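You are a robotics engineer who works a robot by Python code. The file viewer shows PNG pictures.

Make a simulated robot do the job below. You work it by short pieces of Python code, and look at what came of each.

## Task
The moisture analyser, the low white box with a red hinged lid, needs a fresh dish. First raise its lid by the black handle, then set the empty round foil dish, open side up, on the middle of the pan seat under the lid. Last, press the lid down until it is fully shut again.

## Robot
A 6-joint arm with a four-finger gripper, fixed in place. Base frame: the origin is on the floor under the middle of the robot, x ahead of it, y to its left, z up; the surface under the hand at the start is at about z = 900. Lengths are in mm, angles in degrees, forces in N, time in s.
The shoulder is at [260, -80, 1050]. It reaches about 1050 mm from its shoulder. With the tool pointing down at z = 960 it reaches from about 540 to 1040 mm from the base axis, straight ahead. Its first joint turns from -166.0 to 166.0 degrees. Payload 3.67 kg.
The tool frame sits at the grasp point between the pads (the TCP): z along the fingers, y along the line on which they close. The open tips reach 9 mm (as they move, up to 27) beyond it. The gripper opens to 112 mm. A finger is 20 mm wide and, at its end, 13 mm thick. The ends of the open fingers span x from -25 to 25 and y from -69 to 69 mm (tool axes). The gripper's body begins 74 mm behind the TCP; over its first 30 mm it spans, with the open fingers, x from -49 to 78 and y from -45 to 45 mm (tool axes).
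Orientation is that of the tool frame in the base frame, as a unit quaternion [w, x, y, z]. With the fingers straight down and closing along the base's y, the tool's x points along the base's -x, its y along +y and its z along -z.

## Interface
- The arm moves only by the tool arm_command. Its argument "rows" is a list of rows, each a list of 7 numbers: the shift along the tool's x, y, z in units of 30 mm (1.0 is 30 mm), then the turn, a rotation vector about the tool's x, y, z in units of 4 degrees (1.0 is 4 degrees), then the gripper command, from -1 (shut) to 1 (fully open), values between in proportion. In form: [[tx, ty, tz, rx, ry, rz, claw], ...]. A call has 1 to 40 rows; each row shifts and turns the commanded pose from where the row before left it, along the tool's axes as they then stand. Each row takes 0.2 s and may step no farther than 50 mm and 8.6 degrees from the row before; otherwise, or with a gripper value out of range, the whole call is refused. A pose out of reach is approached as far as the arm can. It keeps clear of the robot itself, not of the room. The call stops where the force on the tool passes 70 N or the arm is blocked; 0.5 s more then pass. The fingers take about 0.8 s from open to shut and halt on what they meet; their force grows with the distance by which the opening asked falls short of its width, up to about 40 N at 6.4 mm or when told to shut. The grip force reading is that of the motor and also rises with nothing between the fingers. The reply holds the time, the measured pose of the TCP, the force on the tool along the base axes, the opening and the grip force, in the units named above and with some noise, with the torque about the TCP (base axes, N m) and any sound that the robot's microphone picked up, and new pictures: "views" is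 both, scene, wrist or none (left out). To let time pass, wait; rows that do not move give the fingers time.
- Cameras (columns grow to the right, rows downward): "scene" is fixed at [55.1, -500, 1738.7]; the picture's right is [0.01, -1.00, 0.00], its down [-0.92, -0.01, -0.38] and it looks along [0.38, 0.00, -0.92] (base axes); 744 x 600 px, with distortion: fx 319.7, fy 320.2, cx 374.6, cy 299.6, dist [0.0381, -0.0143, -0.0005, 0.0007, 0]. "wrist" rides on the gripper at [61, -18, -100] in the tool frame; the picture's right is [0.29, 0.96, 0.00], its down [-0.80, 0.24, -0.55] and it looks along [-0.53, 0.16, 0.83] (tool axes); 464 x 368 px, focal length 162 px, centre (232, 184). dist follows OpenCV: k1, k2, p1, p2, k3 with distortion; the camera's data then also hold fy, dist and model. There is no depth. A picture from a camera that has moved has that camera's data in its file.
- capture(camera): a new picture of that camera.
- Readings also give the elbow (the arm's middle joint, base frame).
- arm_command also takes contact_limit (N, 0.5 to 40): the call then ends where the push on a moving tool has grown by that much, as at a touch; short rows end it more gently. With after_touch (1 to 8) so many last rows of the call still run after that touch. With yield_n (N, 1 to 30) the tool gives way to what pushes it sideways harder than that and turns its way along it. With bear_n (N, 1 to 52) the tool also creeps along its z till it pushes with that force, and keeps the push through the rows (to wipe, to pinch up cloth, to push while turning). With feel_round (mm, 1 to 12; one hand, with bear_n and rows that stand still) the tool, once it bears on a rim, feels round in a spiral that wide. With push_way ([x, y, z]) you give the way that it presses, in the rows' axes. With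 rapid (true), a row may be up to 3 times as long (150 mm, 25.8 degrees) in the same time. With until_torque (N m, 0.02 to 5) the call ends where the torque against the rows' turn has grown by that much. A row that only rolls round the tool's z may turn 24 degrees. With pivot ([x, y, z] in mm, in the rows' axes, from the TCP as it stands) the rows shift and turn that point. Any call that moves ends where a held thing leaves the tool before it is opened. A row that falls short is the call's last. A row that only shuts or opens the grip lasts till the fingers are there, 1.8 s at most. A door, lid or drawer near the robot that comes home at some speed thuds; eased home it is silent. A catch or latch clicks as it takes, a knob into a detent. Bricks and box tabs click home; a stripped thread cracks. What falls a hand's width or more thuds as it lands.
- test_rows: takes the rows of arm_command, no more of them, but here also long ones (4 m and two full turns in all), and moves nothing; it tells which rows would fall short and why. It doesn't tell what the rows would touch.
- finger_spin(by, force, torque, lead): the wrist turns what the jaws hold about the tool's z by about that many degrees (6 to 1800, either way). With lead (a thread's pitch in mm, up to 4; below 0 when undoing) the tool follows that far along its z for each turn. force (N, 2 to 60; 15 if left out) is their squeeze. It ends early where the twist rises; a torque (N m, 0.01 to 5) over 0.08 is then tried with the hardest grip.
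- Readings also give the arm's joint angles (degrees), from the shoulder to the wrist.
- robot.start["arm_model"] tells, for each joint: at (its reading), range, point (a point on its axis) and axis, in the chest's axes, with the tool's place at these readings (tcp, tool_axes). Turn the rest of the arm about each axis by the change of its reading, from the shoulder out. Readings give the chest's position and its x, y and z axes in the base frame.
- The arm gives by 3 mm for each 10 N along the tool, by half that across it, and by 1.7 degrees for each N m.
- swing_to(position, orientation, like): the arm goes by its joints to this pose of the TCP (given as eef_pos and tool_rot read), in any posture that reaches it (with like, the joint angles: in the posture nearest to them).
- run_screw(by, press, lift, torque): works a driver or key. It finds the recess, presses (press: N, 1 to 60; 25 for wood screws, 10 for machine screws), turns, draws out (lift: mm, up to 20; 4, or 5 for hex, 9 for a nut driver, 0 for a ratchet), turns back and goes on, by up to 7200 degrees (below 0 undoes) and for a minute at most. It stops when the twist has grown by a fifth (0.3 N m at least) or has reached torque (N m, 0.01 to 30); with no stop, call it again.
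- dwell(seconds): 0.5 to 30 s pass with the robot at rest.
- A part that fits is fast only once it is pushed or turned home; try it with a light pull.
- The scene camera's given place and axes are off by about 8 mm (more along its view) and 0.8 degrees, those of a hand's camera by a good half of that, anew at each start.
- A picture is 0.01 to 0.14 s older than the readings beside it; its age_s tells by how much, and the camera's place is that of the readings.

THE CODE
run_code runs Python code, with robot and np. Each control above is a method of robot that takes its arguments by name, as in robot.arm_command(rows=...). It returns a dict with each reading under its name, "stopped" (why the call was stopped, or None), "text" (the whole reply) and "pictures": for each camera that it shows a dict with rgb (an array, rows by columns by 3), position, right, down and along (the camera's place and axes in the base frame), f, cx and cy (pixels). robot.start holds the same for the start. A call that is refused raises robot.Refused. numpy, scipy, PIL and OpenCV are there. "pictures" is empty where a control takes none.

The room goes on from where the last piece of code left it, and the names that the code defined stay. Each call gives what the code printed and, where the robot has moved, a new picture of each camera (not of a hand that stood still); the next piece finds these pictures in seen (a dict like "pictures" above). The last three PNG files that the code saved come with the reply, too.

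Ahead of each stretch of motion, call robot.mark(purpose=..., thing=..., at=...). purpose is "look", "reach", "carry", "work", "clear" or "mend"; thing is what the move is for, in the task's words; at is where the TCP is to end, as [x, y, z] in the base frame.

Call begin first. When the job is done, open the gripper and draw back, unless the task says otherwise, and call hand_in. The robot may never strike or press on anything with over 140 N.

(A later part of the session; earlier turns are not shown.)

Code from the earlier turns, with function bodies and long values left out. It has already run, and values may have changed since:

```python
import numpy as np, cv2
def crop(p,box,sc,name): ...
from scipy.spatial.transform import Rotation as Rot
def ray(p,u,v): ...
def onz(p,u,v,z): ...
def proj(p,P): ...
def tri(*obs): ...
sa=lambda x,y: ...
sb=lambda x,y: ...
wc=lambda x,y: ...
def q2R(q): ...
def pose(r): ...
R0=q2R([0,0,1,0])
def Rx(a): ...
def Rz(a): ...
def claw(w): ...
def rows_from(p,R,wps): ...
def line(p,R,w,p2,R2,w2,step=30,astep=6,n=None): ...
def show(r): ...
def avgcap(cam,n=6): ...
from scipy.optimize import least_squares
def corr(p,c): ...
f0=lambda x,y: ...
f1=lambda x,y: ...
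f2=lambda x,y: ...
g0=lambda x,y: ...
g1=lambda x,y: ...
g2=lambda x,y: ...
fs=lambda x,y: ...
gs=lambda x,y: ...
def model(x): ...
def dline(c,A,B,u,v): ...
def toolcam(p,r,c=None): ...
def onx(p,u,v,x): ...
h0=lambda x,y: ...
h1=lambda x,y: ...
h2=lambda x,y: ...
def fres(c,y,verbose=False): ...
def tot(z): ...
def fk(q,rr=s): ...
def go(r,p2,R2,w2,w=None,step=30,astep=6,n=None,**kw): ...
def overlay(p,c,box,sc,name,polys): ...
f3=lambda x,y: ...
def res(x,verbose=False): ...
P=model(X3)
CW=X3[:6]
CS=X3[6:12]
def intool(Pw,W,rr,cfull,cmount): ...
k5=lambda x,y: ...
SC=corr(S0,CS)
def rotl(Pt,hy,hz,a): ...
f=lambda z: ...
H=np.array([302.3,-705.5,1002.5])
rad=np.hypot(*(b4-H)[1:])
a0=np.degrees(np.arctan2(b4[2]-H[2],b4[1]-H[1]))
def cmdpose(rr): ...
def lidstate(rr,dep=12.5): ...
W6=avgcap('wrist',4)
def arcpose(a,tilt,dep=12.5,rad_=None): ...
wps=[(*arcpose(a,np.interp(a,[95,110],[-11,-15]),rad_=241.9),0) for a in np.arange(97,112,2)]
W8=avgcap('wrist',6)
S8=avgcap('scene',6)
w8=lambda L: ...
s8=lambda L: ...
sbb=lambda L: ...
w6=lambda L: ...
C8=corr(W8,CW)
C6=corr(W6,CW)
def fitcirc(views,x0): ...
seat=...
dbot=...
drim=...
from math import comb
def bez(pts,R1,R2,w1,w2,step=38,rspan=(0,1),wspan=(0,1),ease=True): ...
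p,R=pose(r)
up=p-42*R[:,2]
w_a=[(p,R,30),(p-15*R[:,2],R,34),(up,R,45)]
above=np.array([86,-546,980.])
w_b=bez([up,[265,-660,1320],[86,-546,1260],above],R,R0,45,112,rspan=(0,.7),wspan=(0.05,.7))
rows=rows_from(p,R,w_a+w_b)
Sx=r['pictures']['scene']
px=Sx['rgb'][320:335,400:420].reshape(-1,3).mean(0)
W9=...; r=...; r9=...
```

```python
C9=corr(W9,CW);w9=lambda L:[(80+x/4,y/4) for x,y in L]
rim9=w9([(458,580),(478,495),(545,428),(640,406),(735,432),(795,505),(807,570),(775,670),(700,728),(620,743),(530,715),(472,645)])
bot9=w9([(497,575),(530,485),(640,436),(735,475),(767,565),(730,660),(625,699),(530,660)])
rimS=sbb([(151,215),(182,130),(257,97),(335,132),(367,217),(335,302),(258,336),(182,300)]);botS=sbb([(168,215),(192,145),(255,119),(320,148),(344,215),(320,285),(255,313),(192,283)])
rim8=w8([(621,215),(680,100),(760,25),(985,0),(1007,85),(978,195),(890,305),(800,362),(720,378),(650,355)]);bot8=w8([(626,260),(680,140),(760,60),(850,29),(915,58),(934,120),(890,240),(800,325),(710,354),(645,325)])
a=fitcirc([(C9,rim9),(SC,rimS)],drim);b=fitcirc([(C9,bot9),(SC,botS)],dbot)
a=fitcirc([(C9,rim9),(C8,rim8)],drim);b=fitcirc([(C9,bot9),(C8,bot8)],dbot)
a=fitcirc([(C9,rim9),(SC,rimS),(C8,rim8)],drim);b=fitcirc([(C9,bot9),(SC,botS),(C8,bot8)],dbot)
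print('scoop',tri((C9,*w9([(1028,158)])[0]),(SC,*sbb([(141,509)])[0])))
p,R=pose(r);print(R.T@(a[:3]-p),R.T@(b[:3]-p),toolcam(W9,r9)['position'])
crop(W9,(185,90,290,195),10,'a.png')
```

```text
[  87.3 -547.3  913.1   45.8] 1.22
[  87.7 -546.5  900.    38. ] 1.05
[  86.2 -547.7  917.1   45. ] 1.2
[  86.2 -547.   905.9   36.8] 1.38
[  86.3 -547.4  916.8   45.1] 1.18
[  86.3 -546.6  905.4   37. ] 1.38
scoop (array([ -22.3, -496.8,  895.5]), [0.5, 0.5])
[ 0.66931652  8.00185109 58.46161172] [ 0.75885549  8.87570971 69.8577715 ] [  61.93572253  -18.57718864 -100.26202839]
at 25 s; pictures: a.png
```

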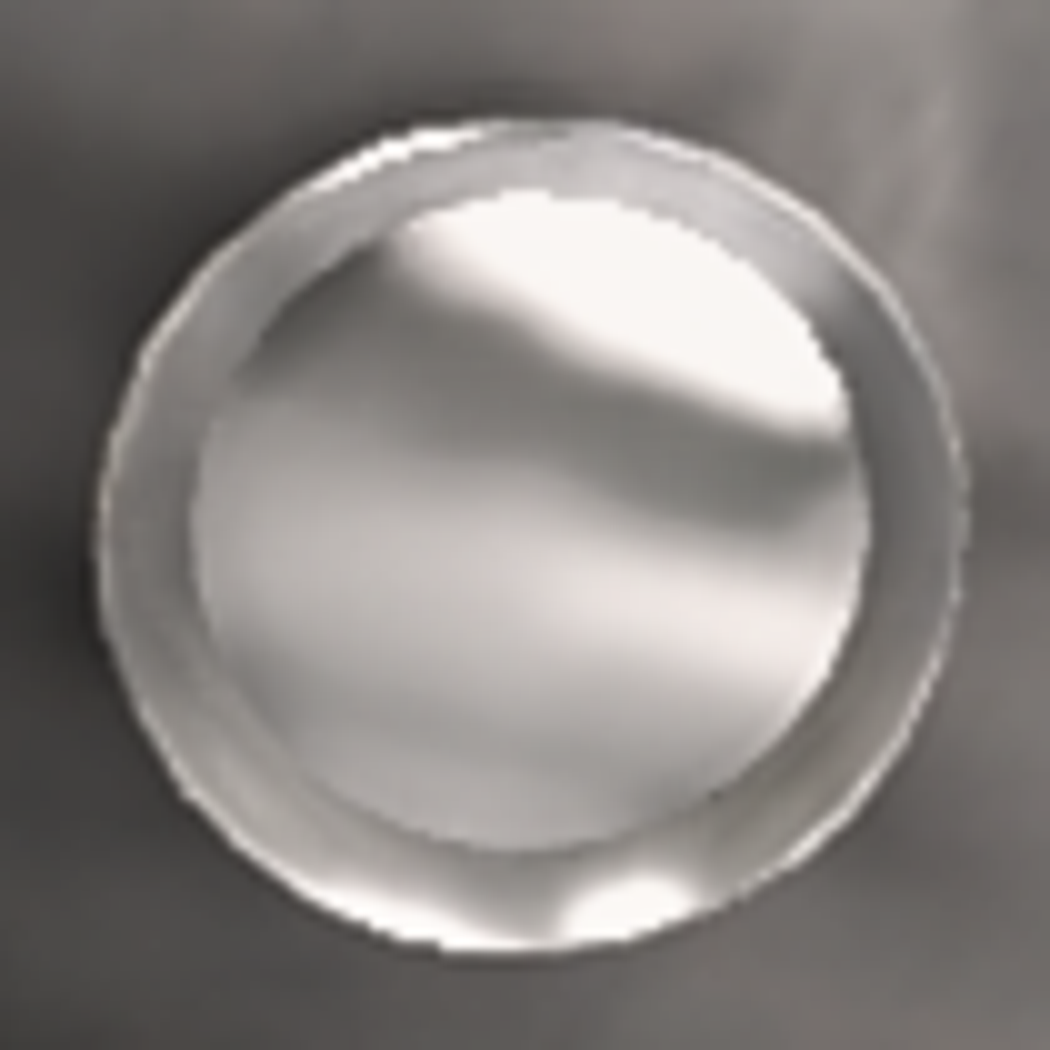

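```python
robot.mark(purpose='reach',thing='empty round foil dish',at=[86.7,-547.2,924.5])
r=go(r,[86.7,-547.2,924.5],R0,102,n=4);r10=r
W10=avgcap('wrist',6)
t=np.linspace(0,2*np.pi,60);circ=lambda z:np.stack([z[0]+z[3]*np.cos(t),z[1]+z[3]*np.sin(t),z[2]+0*t],1)
drim,dbot=a,b
overlay(W10,CW,(110,60,370,260),5,'a.png',[circ(a),circ(b)])
```

```text
{'stopped': None, 'time_s': 26.2, 'eef_pos': [87.7, -546.2, 924.8], 'tool_rot': [0.002, 0.0, 1.0, 0.002], 'ft_force': [0.1, -0.3, 0.1], 'moment': [0.02, 0.01, -0.05], 'width': 103.5, 'grip_force': 0.0, 'joint angles': [102.6, 24.8, 0.0, 113.9, 0.1, 41.5, -102.6]}
wrist [[25.1, -565.6, 1023.3], [25.1, -565.6, 1023.3], [25.1, -565.6, 1023.3]]
at 26 s; pictures: scene, wrist, a.png
```

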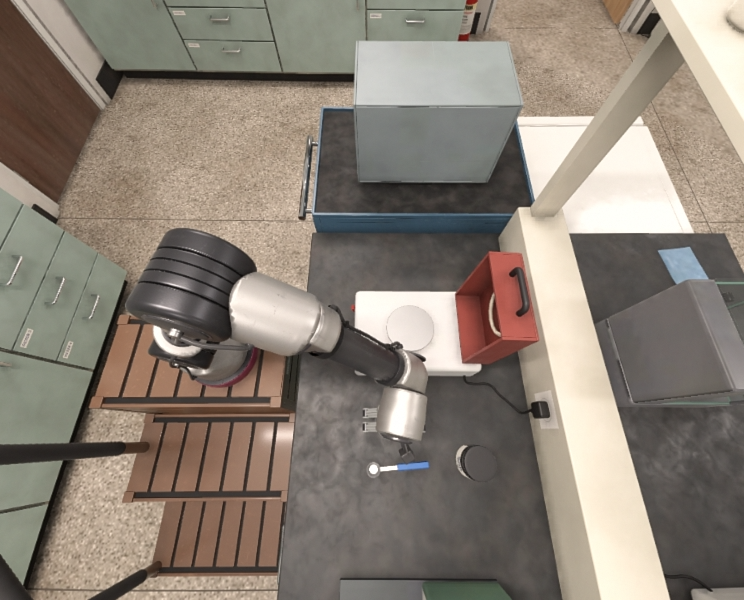

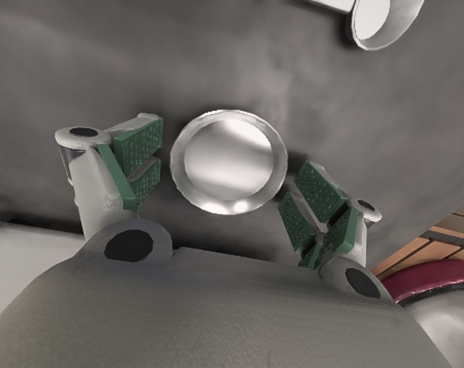

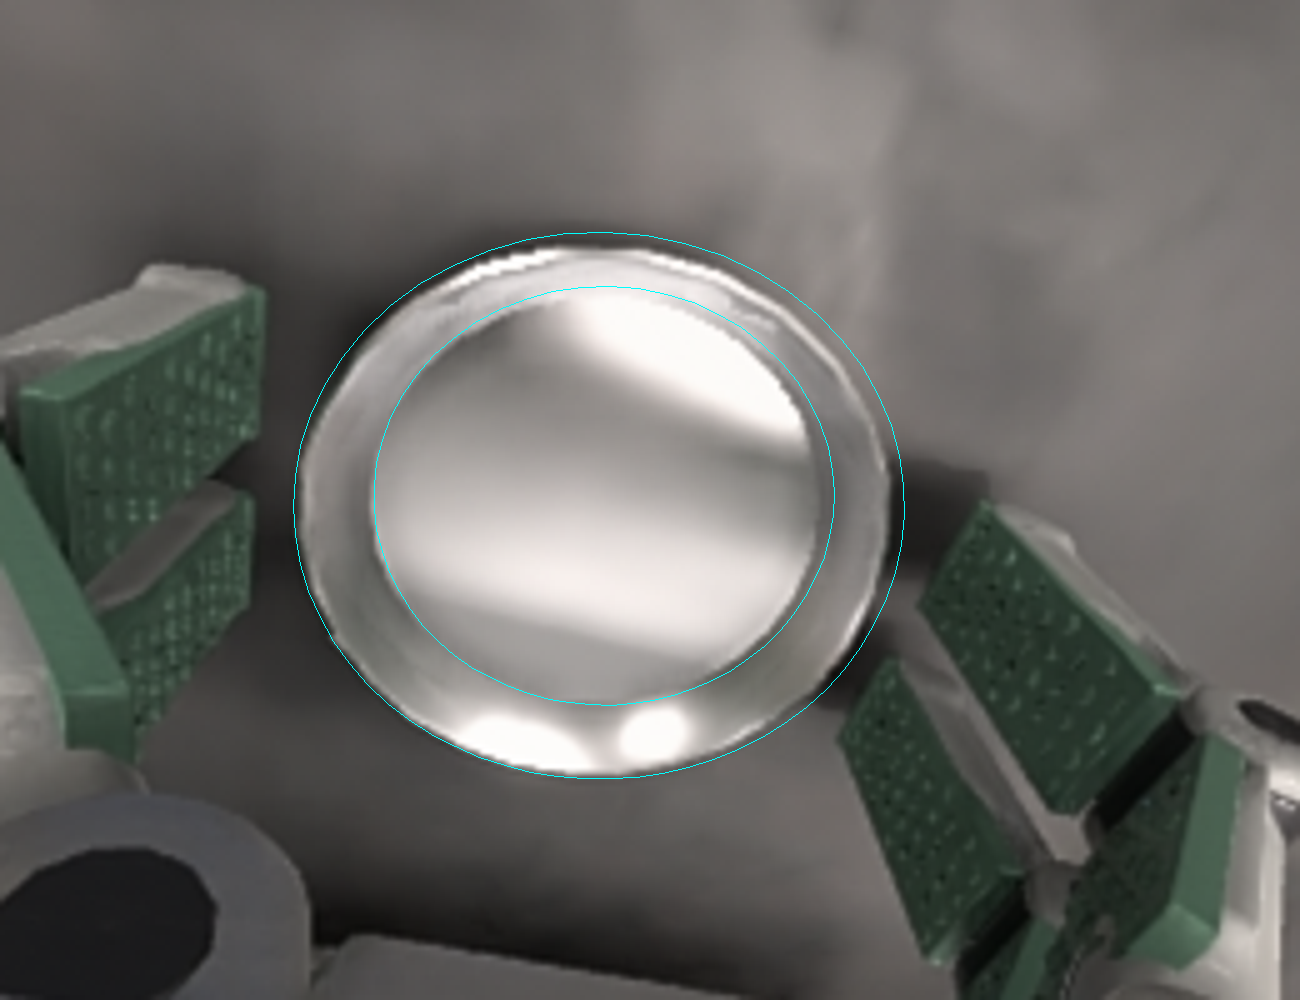

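```python
C10=corr(W10,CW);w10=lambda L:[(110+x/5,60+y/5) for x,y in L]
rim10=w10([(300,500),(335,385),(420,297),(575,247),(720,272),(830,353),(890,490),(860,630),(765,725),(590,773),(440,738),(335,638)])
bot10=w10([(371,500),(420,365),(590,295),(740,335),(818,495),(760,635),(595,703),(440,640)])
a=fitcirc([(C9,rim9),(C10,rim10)],drim);b=fitcirc([(C9,bot9),(C10,bot10)],dbot)
a=fitcirc([(C9,rim9),(C10,rim10),(SC,rimS)],drim);b=fitcirc([(C9,bot9),(C10,bot10),(SC,botS)],dbot)
def fitfix(c,pts,rad,x0):
    t=np.linspace(0,2*np.pi,1441)
    def f(z):
        uv=proj(c,np.stack([x0[0]+z[0]-1000+rad*np.cos(t),x0[1]+z[1]-1000+rad*np.sin(t),x0[2]+z[2]-1000+0*t],1)).astype(np.float32)
        return np.array([cv2.pointPolygonTest(uv,tuple(map(float,q)),True) for q in pts])
    so=least_squares(f,[1000.]*3,diff_step=1e-4);return (x0[:3]+so.x-1000).round(1)
for rr_ in[44,45,46,47,48]:print(rr_,fitfix(C9,rim9,rr_,drim),fitfix(C10,rim10,rr_,drim),fitfix(SC,rimS,rr_,drim))
print(fk(r9['joint angles'],r9),fk(r10['joint angles'],r10))
```

```text
[  88.3 -547.4  913.1   45.4] 2.02
[  87.2 -547.6  903.3   36.9] 1.59
[  88.  -547.4  913.6   45.2] 1.93
[  87.9 -547.1  901.4   37.4] 1.48
44 [  85.  -548.5  919.6] [  87.1 -547.9  916.1] [  86.  -544.1  937.2]
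45 [  86.3 -548.   916.1] [  88.4 -547.5  913.7] [  86.6 -545.1  918.4]
46 [  87.6 -547.5  912.6] [  89.7 -547.1  911.2] [  87.1 -546.1  899.6]
47 [  88.9 -546.9  909. ] [  91.  -546.7  908.8] [  87.7 -547.1  880.8]
48 [  90.2 -546.4  905.5] [  92.4 -546.4  906.3] [  88.3 -548.1  862. ]
[  84.75432523 -554.95374525  976.682158  ] [  85.28208636 -546.33399571  924.20495686]
at 26 s; pictures: none, as the robot has not moved
```

```python
WG=88.0
r=robot.arm_command(rows=[[-0.8/30,-1/30,2.5/30,0,0,0,claw(95)],[0,0,0,0,0,0,claw(WG)],[0,0,0,0,0,0,claw(WG)]]);print(r['text']);r11=r
W11=avgcap('wrist',4)
overlay(W11,CW,(110,60,370,260),5,'a.png',[circ([88.7,-547.3,912.5,45.4])])
```

```text
time_s: 27.2
eef_pos: [87.3, -547.4, 921.2]
tool_rot: [0.0, 0.0, 1.0, 0.001]
ft_force: [-0.2, -0.5, 0.2]
mean force: [-0.22, -0.11, 0.1]
moment: [-0.03, -0.02, 0.04]
width: 88.4
grip_force: 0.0
joint angles: [102.5, 25.0, 0.0, 113.9, 0.1, 41.1, -102.6]
elbow: [210.9, -289.7, 1419.2]
joints allow a turn about the tool's z of: [270.0, -70.0]
chest position: [260.7, -2.9, 1048.1]
chest axes: [[1.0, 0.0, -0.0009], [0.0, 1.0, 0.0017], [0.0009, -0.0017, 1.0]]
wrist [[25.3, -564.7, 1022.0], [25.3, -564.7, 1022.0], [25.3, -564.7, 1022.0]]
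at 27 s; pictures: scene, wrist, a.png
```

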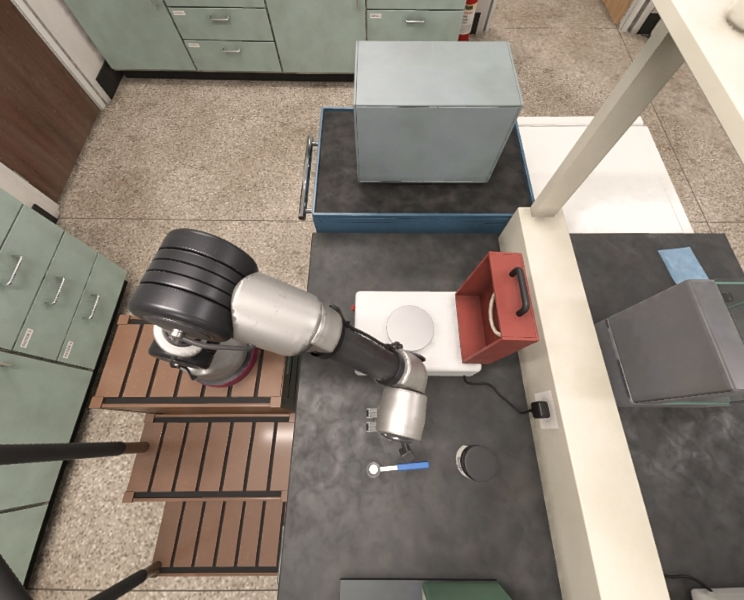

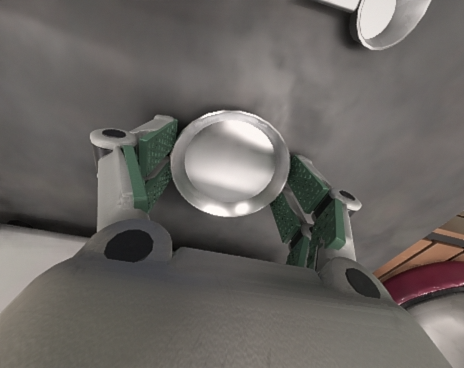

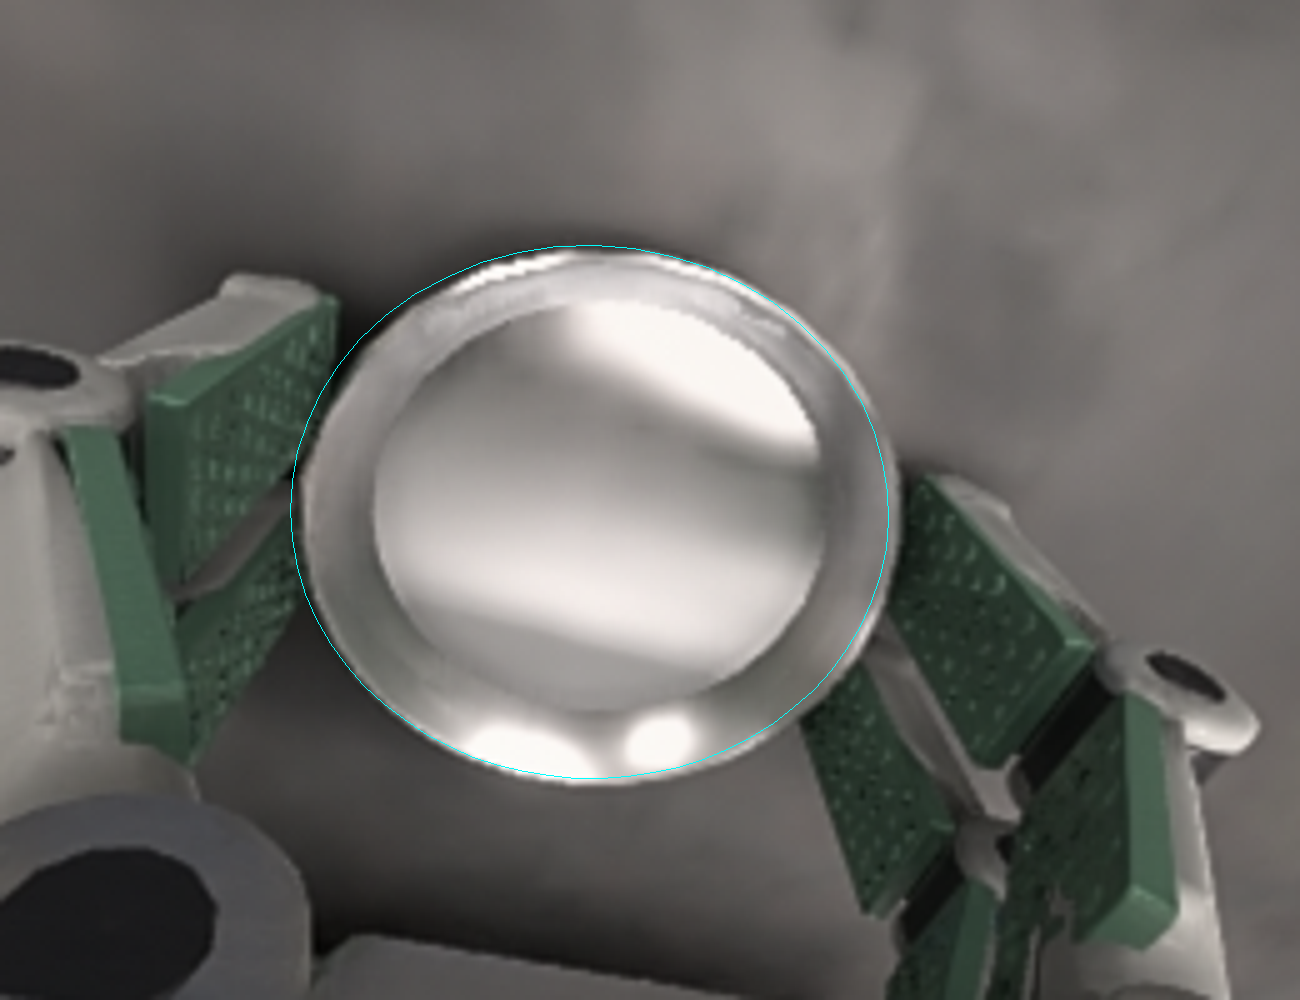

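```python
WG=84.9
r=robot.arm_command(rows=[[0,0,-0.7/30,0,0,0,claw(WG)],[0,0,0,0,0,0,claw(WG)],[0,0,0,0,0,0,claw(WG)]]);print(r['text']);r11=r
W11=avgcap('wrist',4)
overlay(W11,CW,(110,60,370,260),5,'a.png',[])
```

```text
time_s: 28.0
eef_pos: [86.6, -547.1, 922.3]
tool_rot: [-0.001, 0.0, 1.0, 0.001]
ft_force: [-0.1, 0.0, 0.5]
mean force: [-0.01, 0.21, 0.1]
moment: [0.01, -0.02, 0.0]
width: 85.7
grip_force: 3.2
joint angles: [102.5, 24.9, 0.0, 113.9, -0.1, 41.2, -102.5]
elbow: [213.9, -293.4, 1418.8]
joints allow a turn about the tool's z of: [270.0, -70.0]
chest position: [260.7, -2.9, 1048.1]
chest axes: [[1.0, 0.0, -0.0009], [0.0, 1.0, 0.0017], [0.0009, -0.0017, 1.0]]
wrist [[24.7, -565.3, 1022.9], [24.7, -565.3, 1022.9], [24.7, -565.3, 1022.9]]
at 28 s; pictures: scene, wrist, a.png
```

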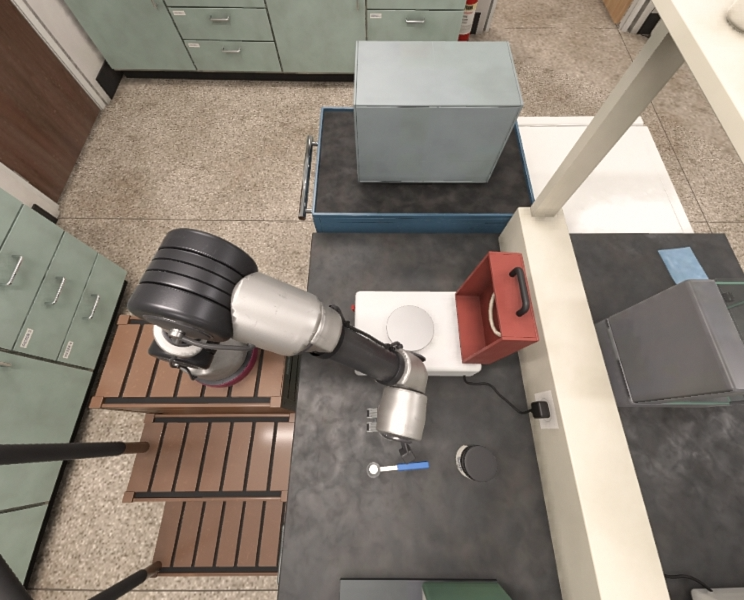

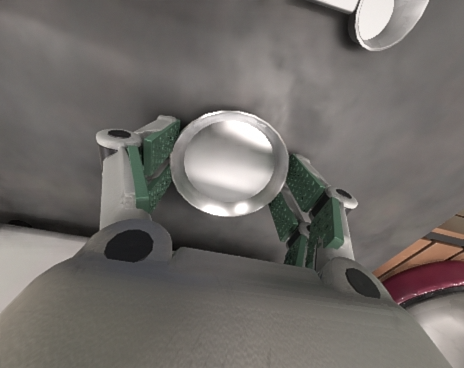

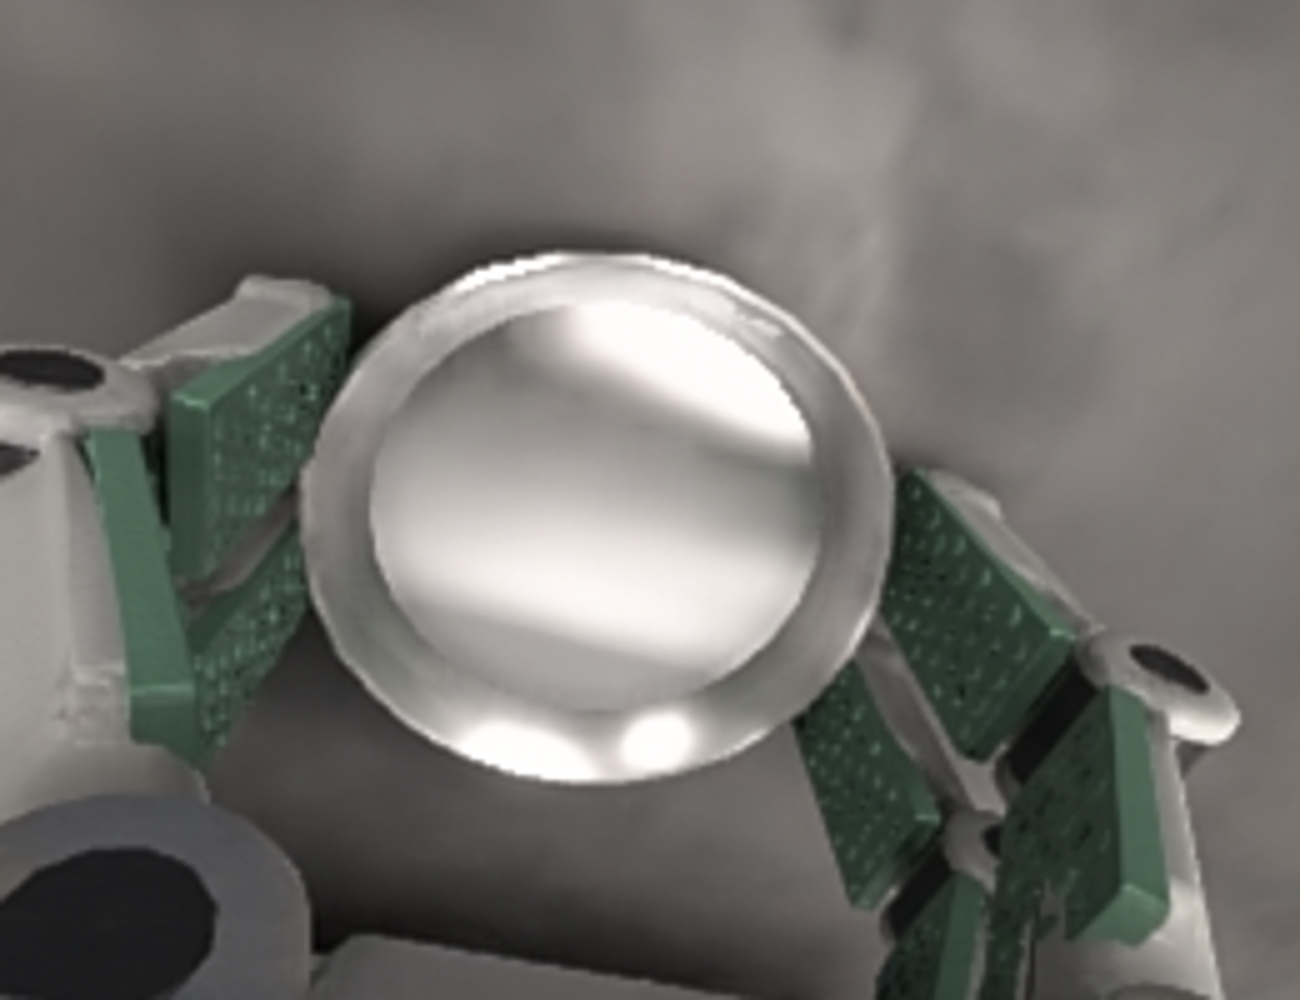

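```python
robot.mark(purpose='carry',thing='empty round foil dish, to the middle of the pan seat',at=[299,-589,1026])
p,R=pose(r)
w_a=[(p+[0,0,8],R0,WG),(p+[0,0,22],R0,WG),(p+[0,0,40],R0,WG)]
over=np.array([298,-588,1058.])
w_b=bez([p+[0,0,40],[86,-547,1110],[170,-562,1085],[275,-584,1090],over],R0,R0,WG,WG,step=26)
print(np.array([a for a,b,c in w_b]).round())
rows=rows_from(p,R,w_a+w_b)
r=robot.arm_command(rows=rows[:3],views='wrist');show(r)
def edgeim(p):
    g=cv2.cvtColor(p['rgb'],cv2.COLOR_RGB2GRAY).astype(np.float32);return np.hypot(cv2.Sobel(g,cv2.CV_32F,1,0),cv2.Sobel(g,cv2.CV_32F,0,1))
m=cv2.matchTemplate(edgeim(r['pictures']['wrist'])[90:235,170:290],edgeim(W11)[105:220,185:275],cv2.TM_CCOEFF_NORMED);_,mx,_,loc=cv2.minMaxLoc(m);print(mx,loc)
crop(r['pictures']['wrist'],(110,60,370,260),4,'b.png')
if not r['stopped'] and r['grip_force']>2 and mx>.55 and abs(loc[0]-15)<=2 and abs(loc[1]-15)<=2:
    r=robot.arm_command(rows=rows[3:]);print(r['text']);r12=r
    W12=avgcap('wrist',6);S12=avgcap('scene',6)
    overlay(W12,CW,(90,20,400,260),4,'a.png',[circ(seat),[P['led']]]);crop(S12,(340,255,500,395),6,'c.png')
```

```text
[[  87. -547.  975.]
 [  89. -548. 1000.]
 [  95. -549. 1024.]
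 [ 105. -551. 1047.]
 [ 123. -554. 1065.]
 [ 144. -558. 1076.]
 [ 168. -563. 1082.]
 [ 193. -567. 1084.]
 [ 217. -572. 1083.]
 [ 242. -577. 1081.]
 [ 266. -582. 1076.]
 [ 289. -586. 1066.]
 [ 298. -588. 1058.]]
{'stopped': None, 'time_s': 29.4, 'eef_pos': [88.1, -547.7, 962.4], 'tool_rot': [-0.001, 0.0, 1.0, 0.001], 'ft_force': [0.0, -0.6, -1.0], 'moment': [0.04, -0.02, 0.02], 'width': 85.7, 'grip_force': 3.3, 'joint angles': [102.4, 21.4, 0.0, 112.0, 0.0, 46.6, -102.3]}
0.909583330154419 (15, 15)
time_s: 32.5
eef_pos: [299.6, -585.1, 1054.9]
tool_rot: [-0.001, 0.0, 1.0, 0.002]
ft_force: [-0.1, -0.3, 0.0]
moment: [0.0, 0.04, 0.01]
width: 85.7
grip_force: 3.1
joint angles: [77.9, 16.1, 0.0, 103.7, -0.1, 60.3, -77.9]
elbow: [293.5, -232.1, 1447.6]
joints allow a turn about the tool's z of: [250.0, -90.0]
chest position: [260.9, -2.8, 1048.1]
chest axes: [[1.0, 0.0, -0.0011], [0.0, 1.0, 0.0016], [0.0011, -0.0016, 1.0]]
wrist [[236.7, -604.7, 1155.2], [236.7, -604.7, 1155.2], [236.7, -604.7, 1155.2]]
scene [[55.1, -500.0, 1738.7], [55.1, -500.0, 1738.7], [55.1, -500.0, 1738.7]]
at 33 s; pictures: scene, wrist, b.png, a.png, c.png
```

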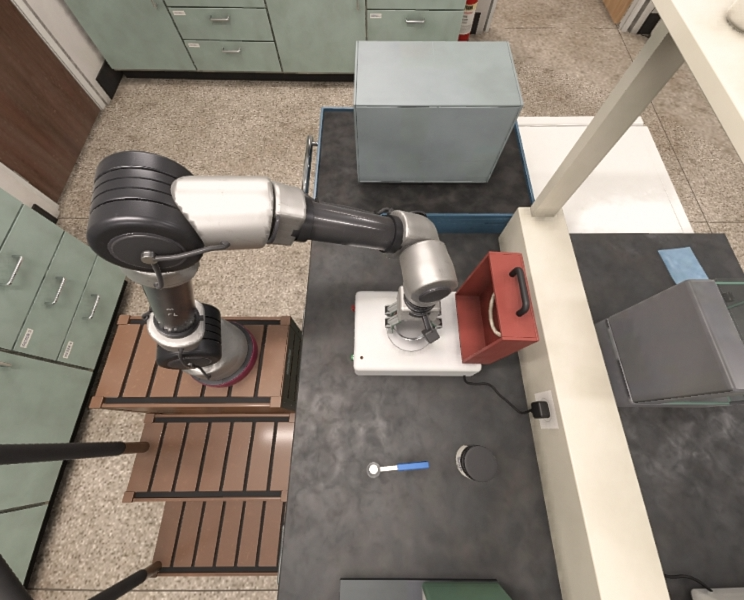

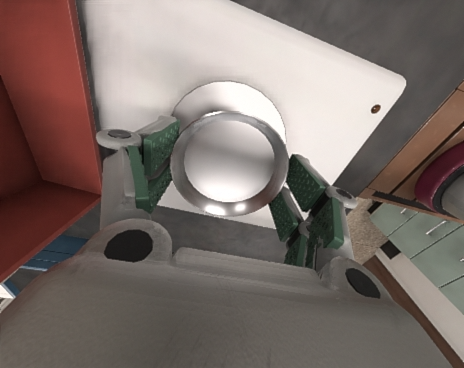

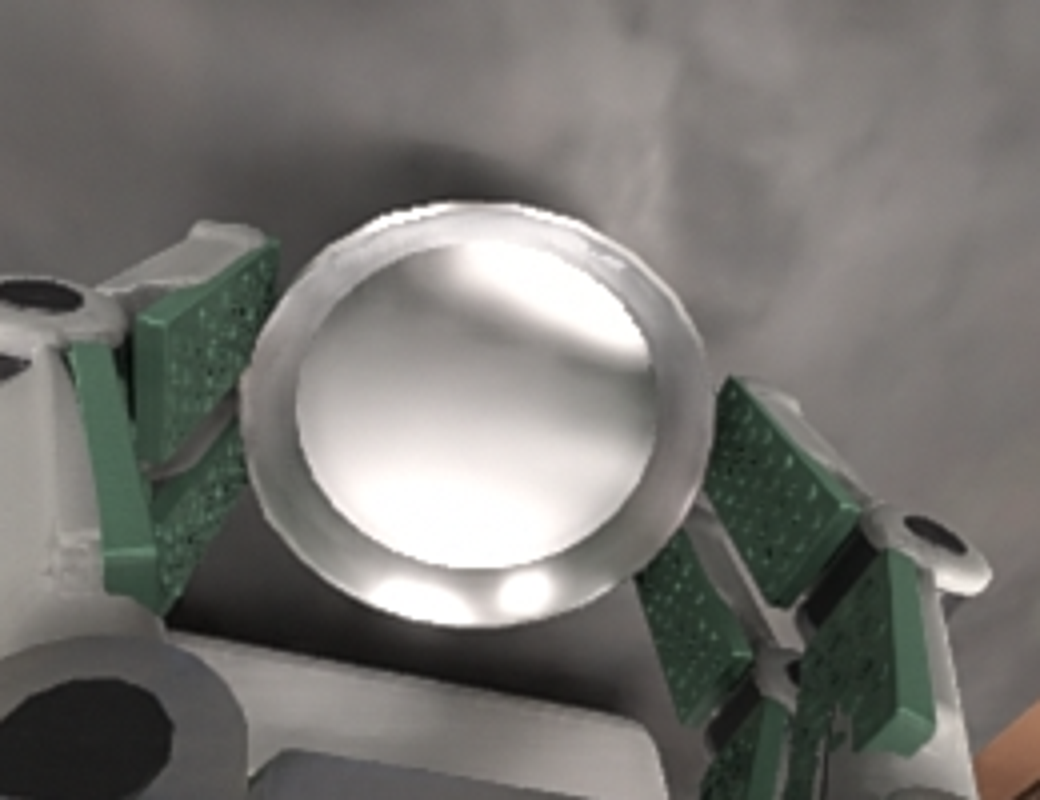

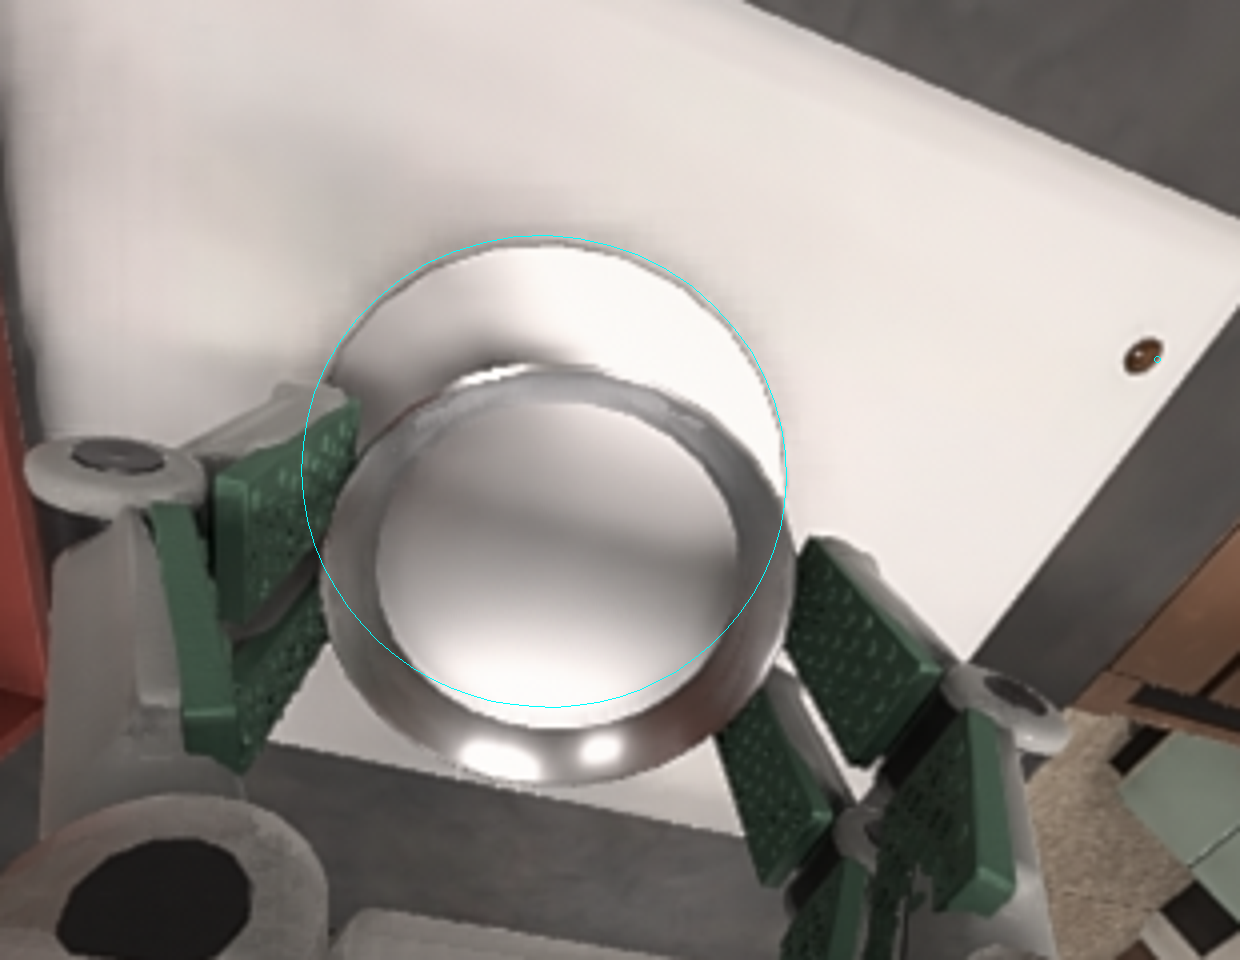

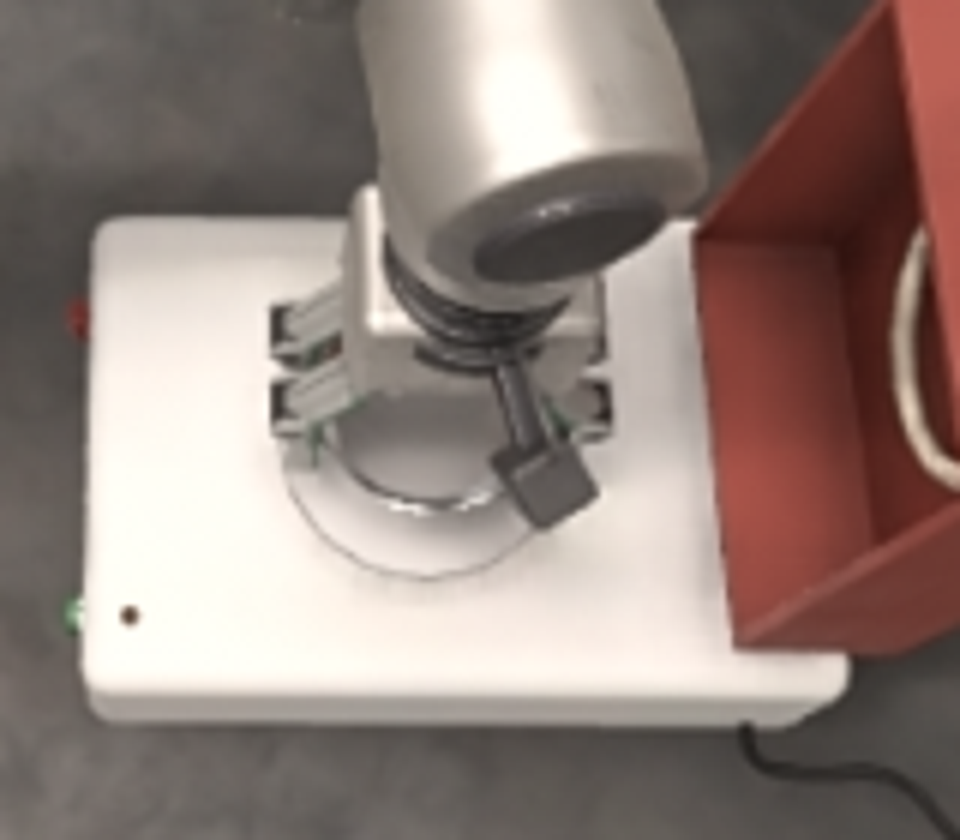

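```python
C12=corr(W12,CW);w12=lambda L:[(90+x/4,20+y/4) for x,y in L]
seat12=w12([(330,372),(385,297),(460,256),(545,244),(640,262),(715,315),(765,390),(783,460)])
rim12=w10([(301,500),(335,395),(420,302),(590,252),(720,275),(835,358),(894,490),(865,635),(765,737),(595,785),(440,747),(335,645)])
sc_=fitfix(C12,seat12,59.7,seat);dc=fitfix(C12,rim12,45.3,np.array([299,-585,1045.]));print(sc_,dc)
p,R=pose(r)
tgt=(sc_[:2]+seat[:2])/2-(dc[:2]-p[:2]);print(tgt)
assert np.linalg.norm(tgt-[299,-589])<5
wps=[(np.r_[(tgt+p[:2])/2,1044],R0,WG),(np.r_[tgt,1032],R0,WG)]+[(np.r_[tgt,z],R0,WG) for z in np.arange(1030,1013,-2)]
r=robot.arm_command(rows=rows_from(p,R,wps),contact_limit=2);print(r['text']);r13=r
W13=avgcap('wrist',6);S13=avgcap('scene',6)
overlay(W13,CW,(90,20,400,260),4,'a.png',[]);crop(S13,(340,255,500,395),6,'c.png')
```

```text
[ 300.3 -589.1  997.9] [ 300.1 -585.8 1046.4]
[ 299.36717242 -588.52260854]
time_s: 35.6
eef_pos: [300.2, -590.6, 1022.2]
tool_rot: [-0.001, 0.0, 1.0, -0.002]
ft_force: [-0.6, 0.2, -0.3]
moment: [-0.01, 0.01, -0.03]
width: 85.2
grip_force: 2.1
joint angles: [77.8, 18.3, 0.0, 106.1, -0.2, 55.2, -77.7]
elbow: [293.6, -247.1, 1437.9]
joints allow a turn about the tool's z of: [250.0, -90.0]
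chest position: [261.0, -2.9, 1048.0]
chest axes: [[1.0, 0.0, -0.0011], [0.0, 1.0, 0.0017], [0.0011, -0.0017, 1.0]]
stopped in row 11: the force on the tool changed by as much as was asked; the commanded pose now lies on the row's line, as far along as the tool got
wrist [[238.8, -608.5, 1122.0], [238.8, -608.5, 1122.0], [238.8, -608.5, 1122.0]]
scene [[55.1, -500.0, 1738.7], [55.1, -500.0, 1738.7], [55.1, -500.0, 1738.7]]
at 36 s; pictures: scene, wrist, a.png, c.png
```

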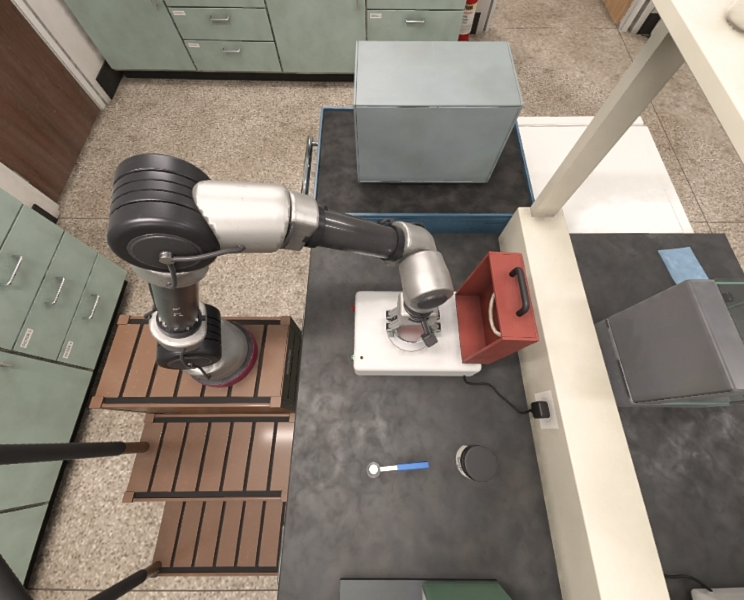

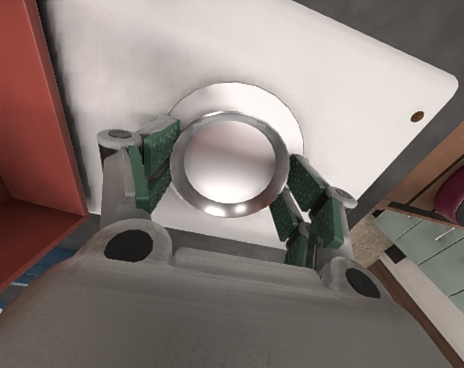

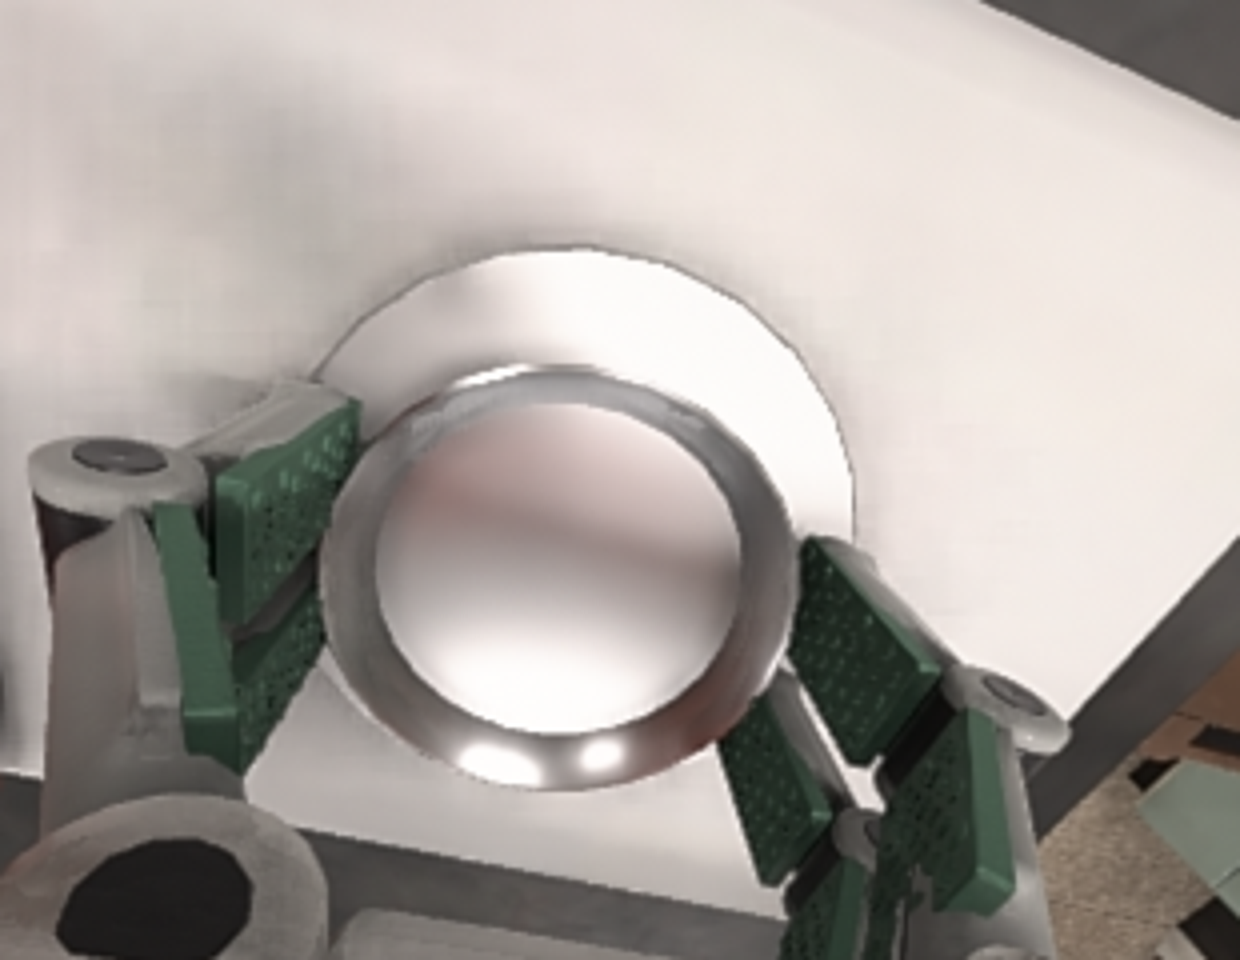

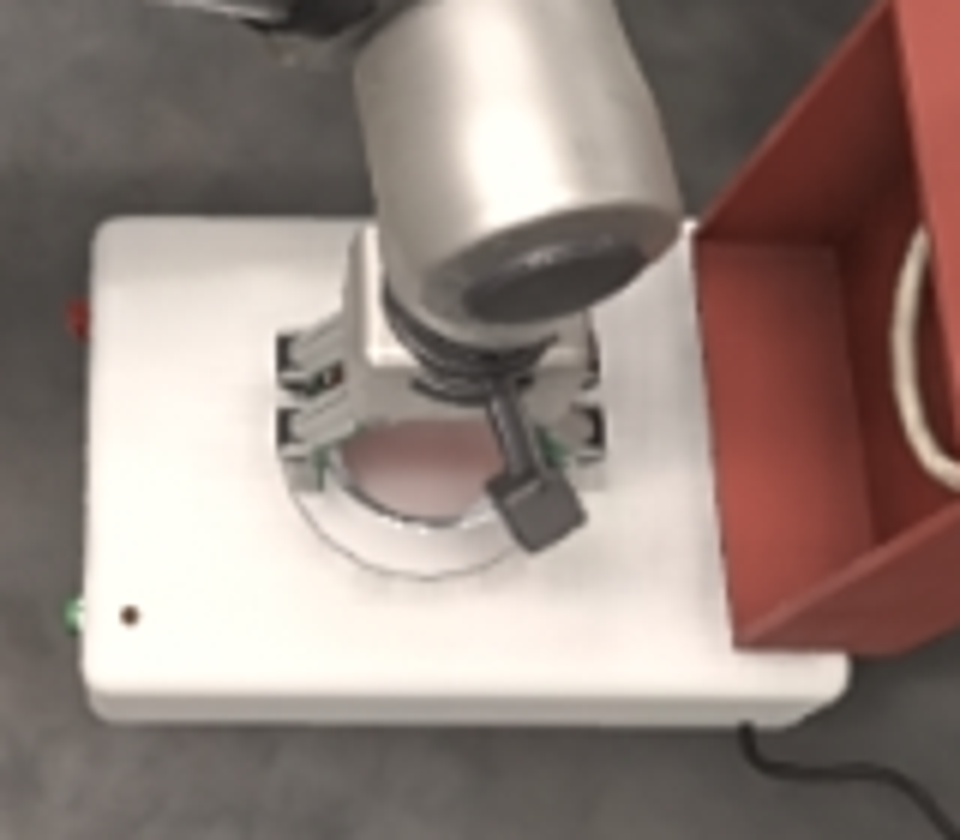

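```python
C13=corr(W13,CW)
seat13=w12([(314,378),(360,322),(425,278),(495,254),(578,247),(660,261),(735,297),(795,350),(838,420),(856,500)])
rim13=w12([(318,565),(345,480),(415,403),(550,361),(660,382),(750,448),(799,560),(775,675),(690,755),(555,792),(435,762),(348,680)])
bot13=w12([(376,570),(410,468),(550,402),(680,442),(742,570),(695,680),(555,734),(425,680)])
for rr_ in(59,60,61):print('seat',fitfix(C13,seat13,rr_,seat))
print('rim',fitfix(C13,rim13,45.3,np.array([299,-585,1012.])),'bot',fitfix(C13,bot13,37.4,np.array([299,-585,1002.])))
s13=lambda L:[(340+x/6,255+y/6) for x,y in L]
print(onz(SC,*s13([(427,577)])[0],999),onz(SC,*s13([(432,531)])[0],1012))
overlay(S13,CS,(375,295,450,360),14,'a.png',[circ([299.4,-589.3,999.4,60]),circ([299.4,-589.3,1012,45.3])])
```

```text
seat [ 300.7 -589.6 1001.1]
seat [ 301.6 -589.4  999.1]
seat [ 302.6 -589.1  997. ]
rim [ 302.1 -590.3 1014.4] bot [ 302.2 -590.4 1003.3]
[ 240.3423252  -588.37896509  999.        ] [ 255.92512911 -589.73540246 1012.        ]
at 36 s; pictures: a.png
```

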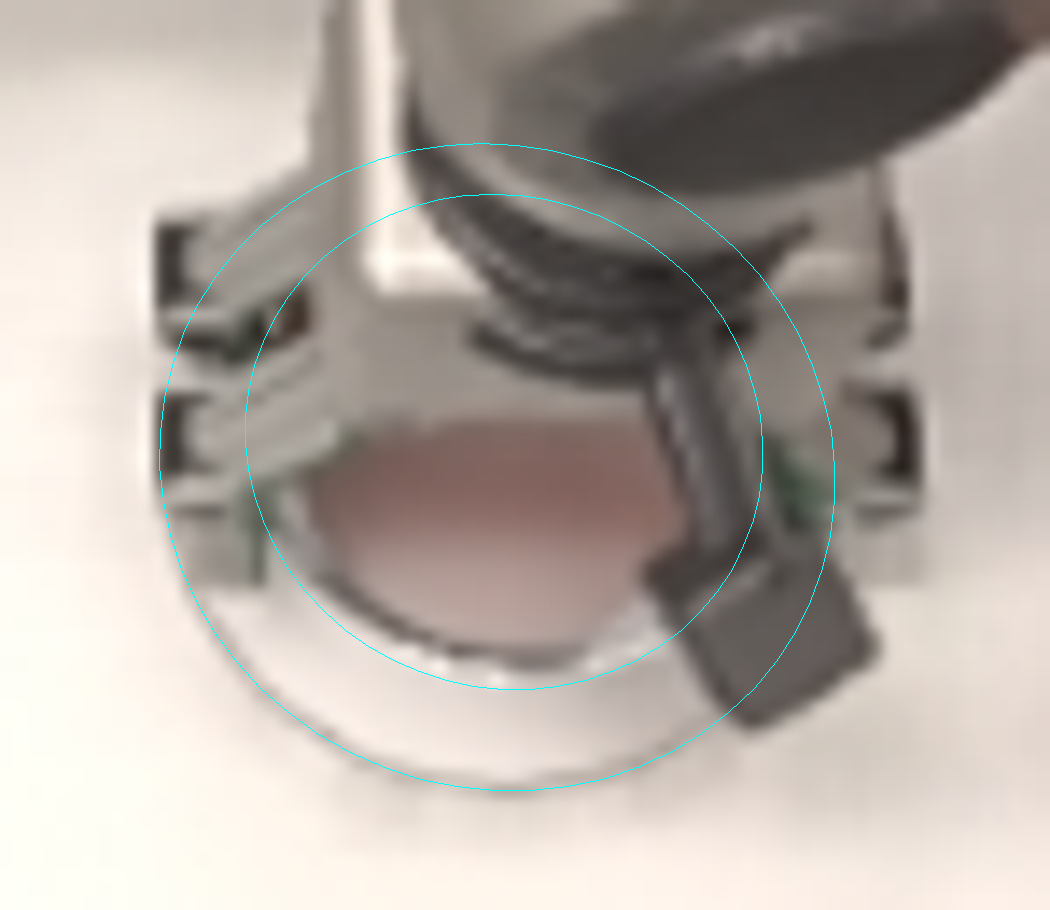

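```python
p,R=pose(r)
def arcpose(a,tilt,dep=12.5,rad_=None,yaw=0.2):
    b=H+Rx(a+a0)@np.array([0,rad_ or rad,0]);R=Rz(yaw)@Rx(tilt)@R0
    return b-dep*R[:,2],R
H[0]=301.5
pg,Rh=arcpose(96,-11,rad_=242,yaw=0);pre=pg-40*Rh[:,2]
q=p+[0,0,-1]
w_a=[(q,R,WG),(q,R,100),(q+[0,0,10],R,100),(q+[0,0,32],R,100)]
w_b=bez([q+[0,0,32],[300,-590,1230],[302,-660,1335],pre],R,Rh,100,30,step=36,rspan=(.3,1),wspan=(.05,.6))
print(np.array([np.r_[a,c] for a,b,c in w_b]).round())
rows=rows_from(p,R,w_a+w_b);print(robot.test_rows(rows=rows)['text'])
robot.mark(purpose='clear',thing='foil dish on the pan seat',at=(q+[0,0,32]).round(1).tolist())
r=robot.arm_command(rows=rows[:4]);show(r)
if not r['stopped']:
    robot.mark(purpose='reach',thing='black handle of the lid',at=pg.round(1).tolist())
    r=robot.arm_command(rows=rows[4:]);show(r);r14=r;print(pre)
    W14=avgcap('wrist',6);S14=avgcap('scene',6)
    Po={k:rotl(v,H[1],H[2],96.3) for k,v in P.items()}
    overlay(W14,CW,(130,0,440,260),4,'a.png',[[Po['hrm'],Po['cm'],Po['cp'],Po['hrp']],[Po['bfm'],Po['tfm'],Po['tfp']]]);crop(S14,(340,235,560,395),6,'c.png')
```

```text
[[ 300. -591. 1071.  100.]
 [ 300. -593. 1105.   87.]
 [ 300. -597. 1139.   75.]
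 [ 300. -603. 1173.   62.]
 [ 301. -613. 1207.   49.]
 [ 301. -627. 1238.   36.]
 [ 301. -647. 1267.   30.]
 [ 301. -673. 1289.   30.]
 [ 302. -706. 1299.   30.]
 [ 302. -740. 1295.   30.]
 [ 302. -756. 1288.   30.]]
every row is in reach
{'stopped': None, 'time_s': 37.2, 'eef_pos': [299.1, -589.6, 1054.1], 'tool_rot': [0.002, 0.0, 1.0, -0.003], 'ft_force': [0.0, 0.4, 0.2], 'moment': [0.01, -0.02, 0.0], 'width': 100.1, 'grip_force': 0.0, 'joint angles': [78.2, 16.3, 0.0, 103.6, 0.3, 59.7, -78.3]}
{'stopped': None, 'time_s': 39.8, 'eef_pos': [297.1, -755.2, 1287.3], 'tool_rot': [0.002, 0.0, 0.996, -0.095], 'ft_force': [0.2, -0.1, 1.1], 'moment': [0.01, -0.02, -0.02], 'width': 29.8, 'grip_force': 0.2, 'joint angles': [80.4, 35.3, 0.0, 37.7, -1.6, 96.2, -80.7]}
[ 301.5        -755.93603601 1288.36291877]
wrist [[236.3, -754.4, 1388.8], [236.3, -754.4, 1388.8], [236.3, -754.4, 1388.8]]
scene [[55.1, -500.0, 1738.7], [55.1, -500.0, 1738.7], [55.1, -500.0, 1738.7]]
at 40 s; pictures: scene, wrist, a.png, c.png
```

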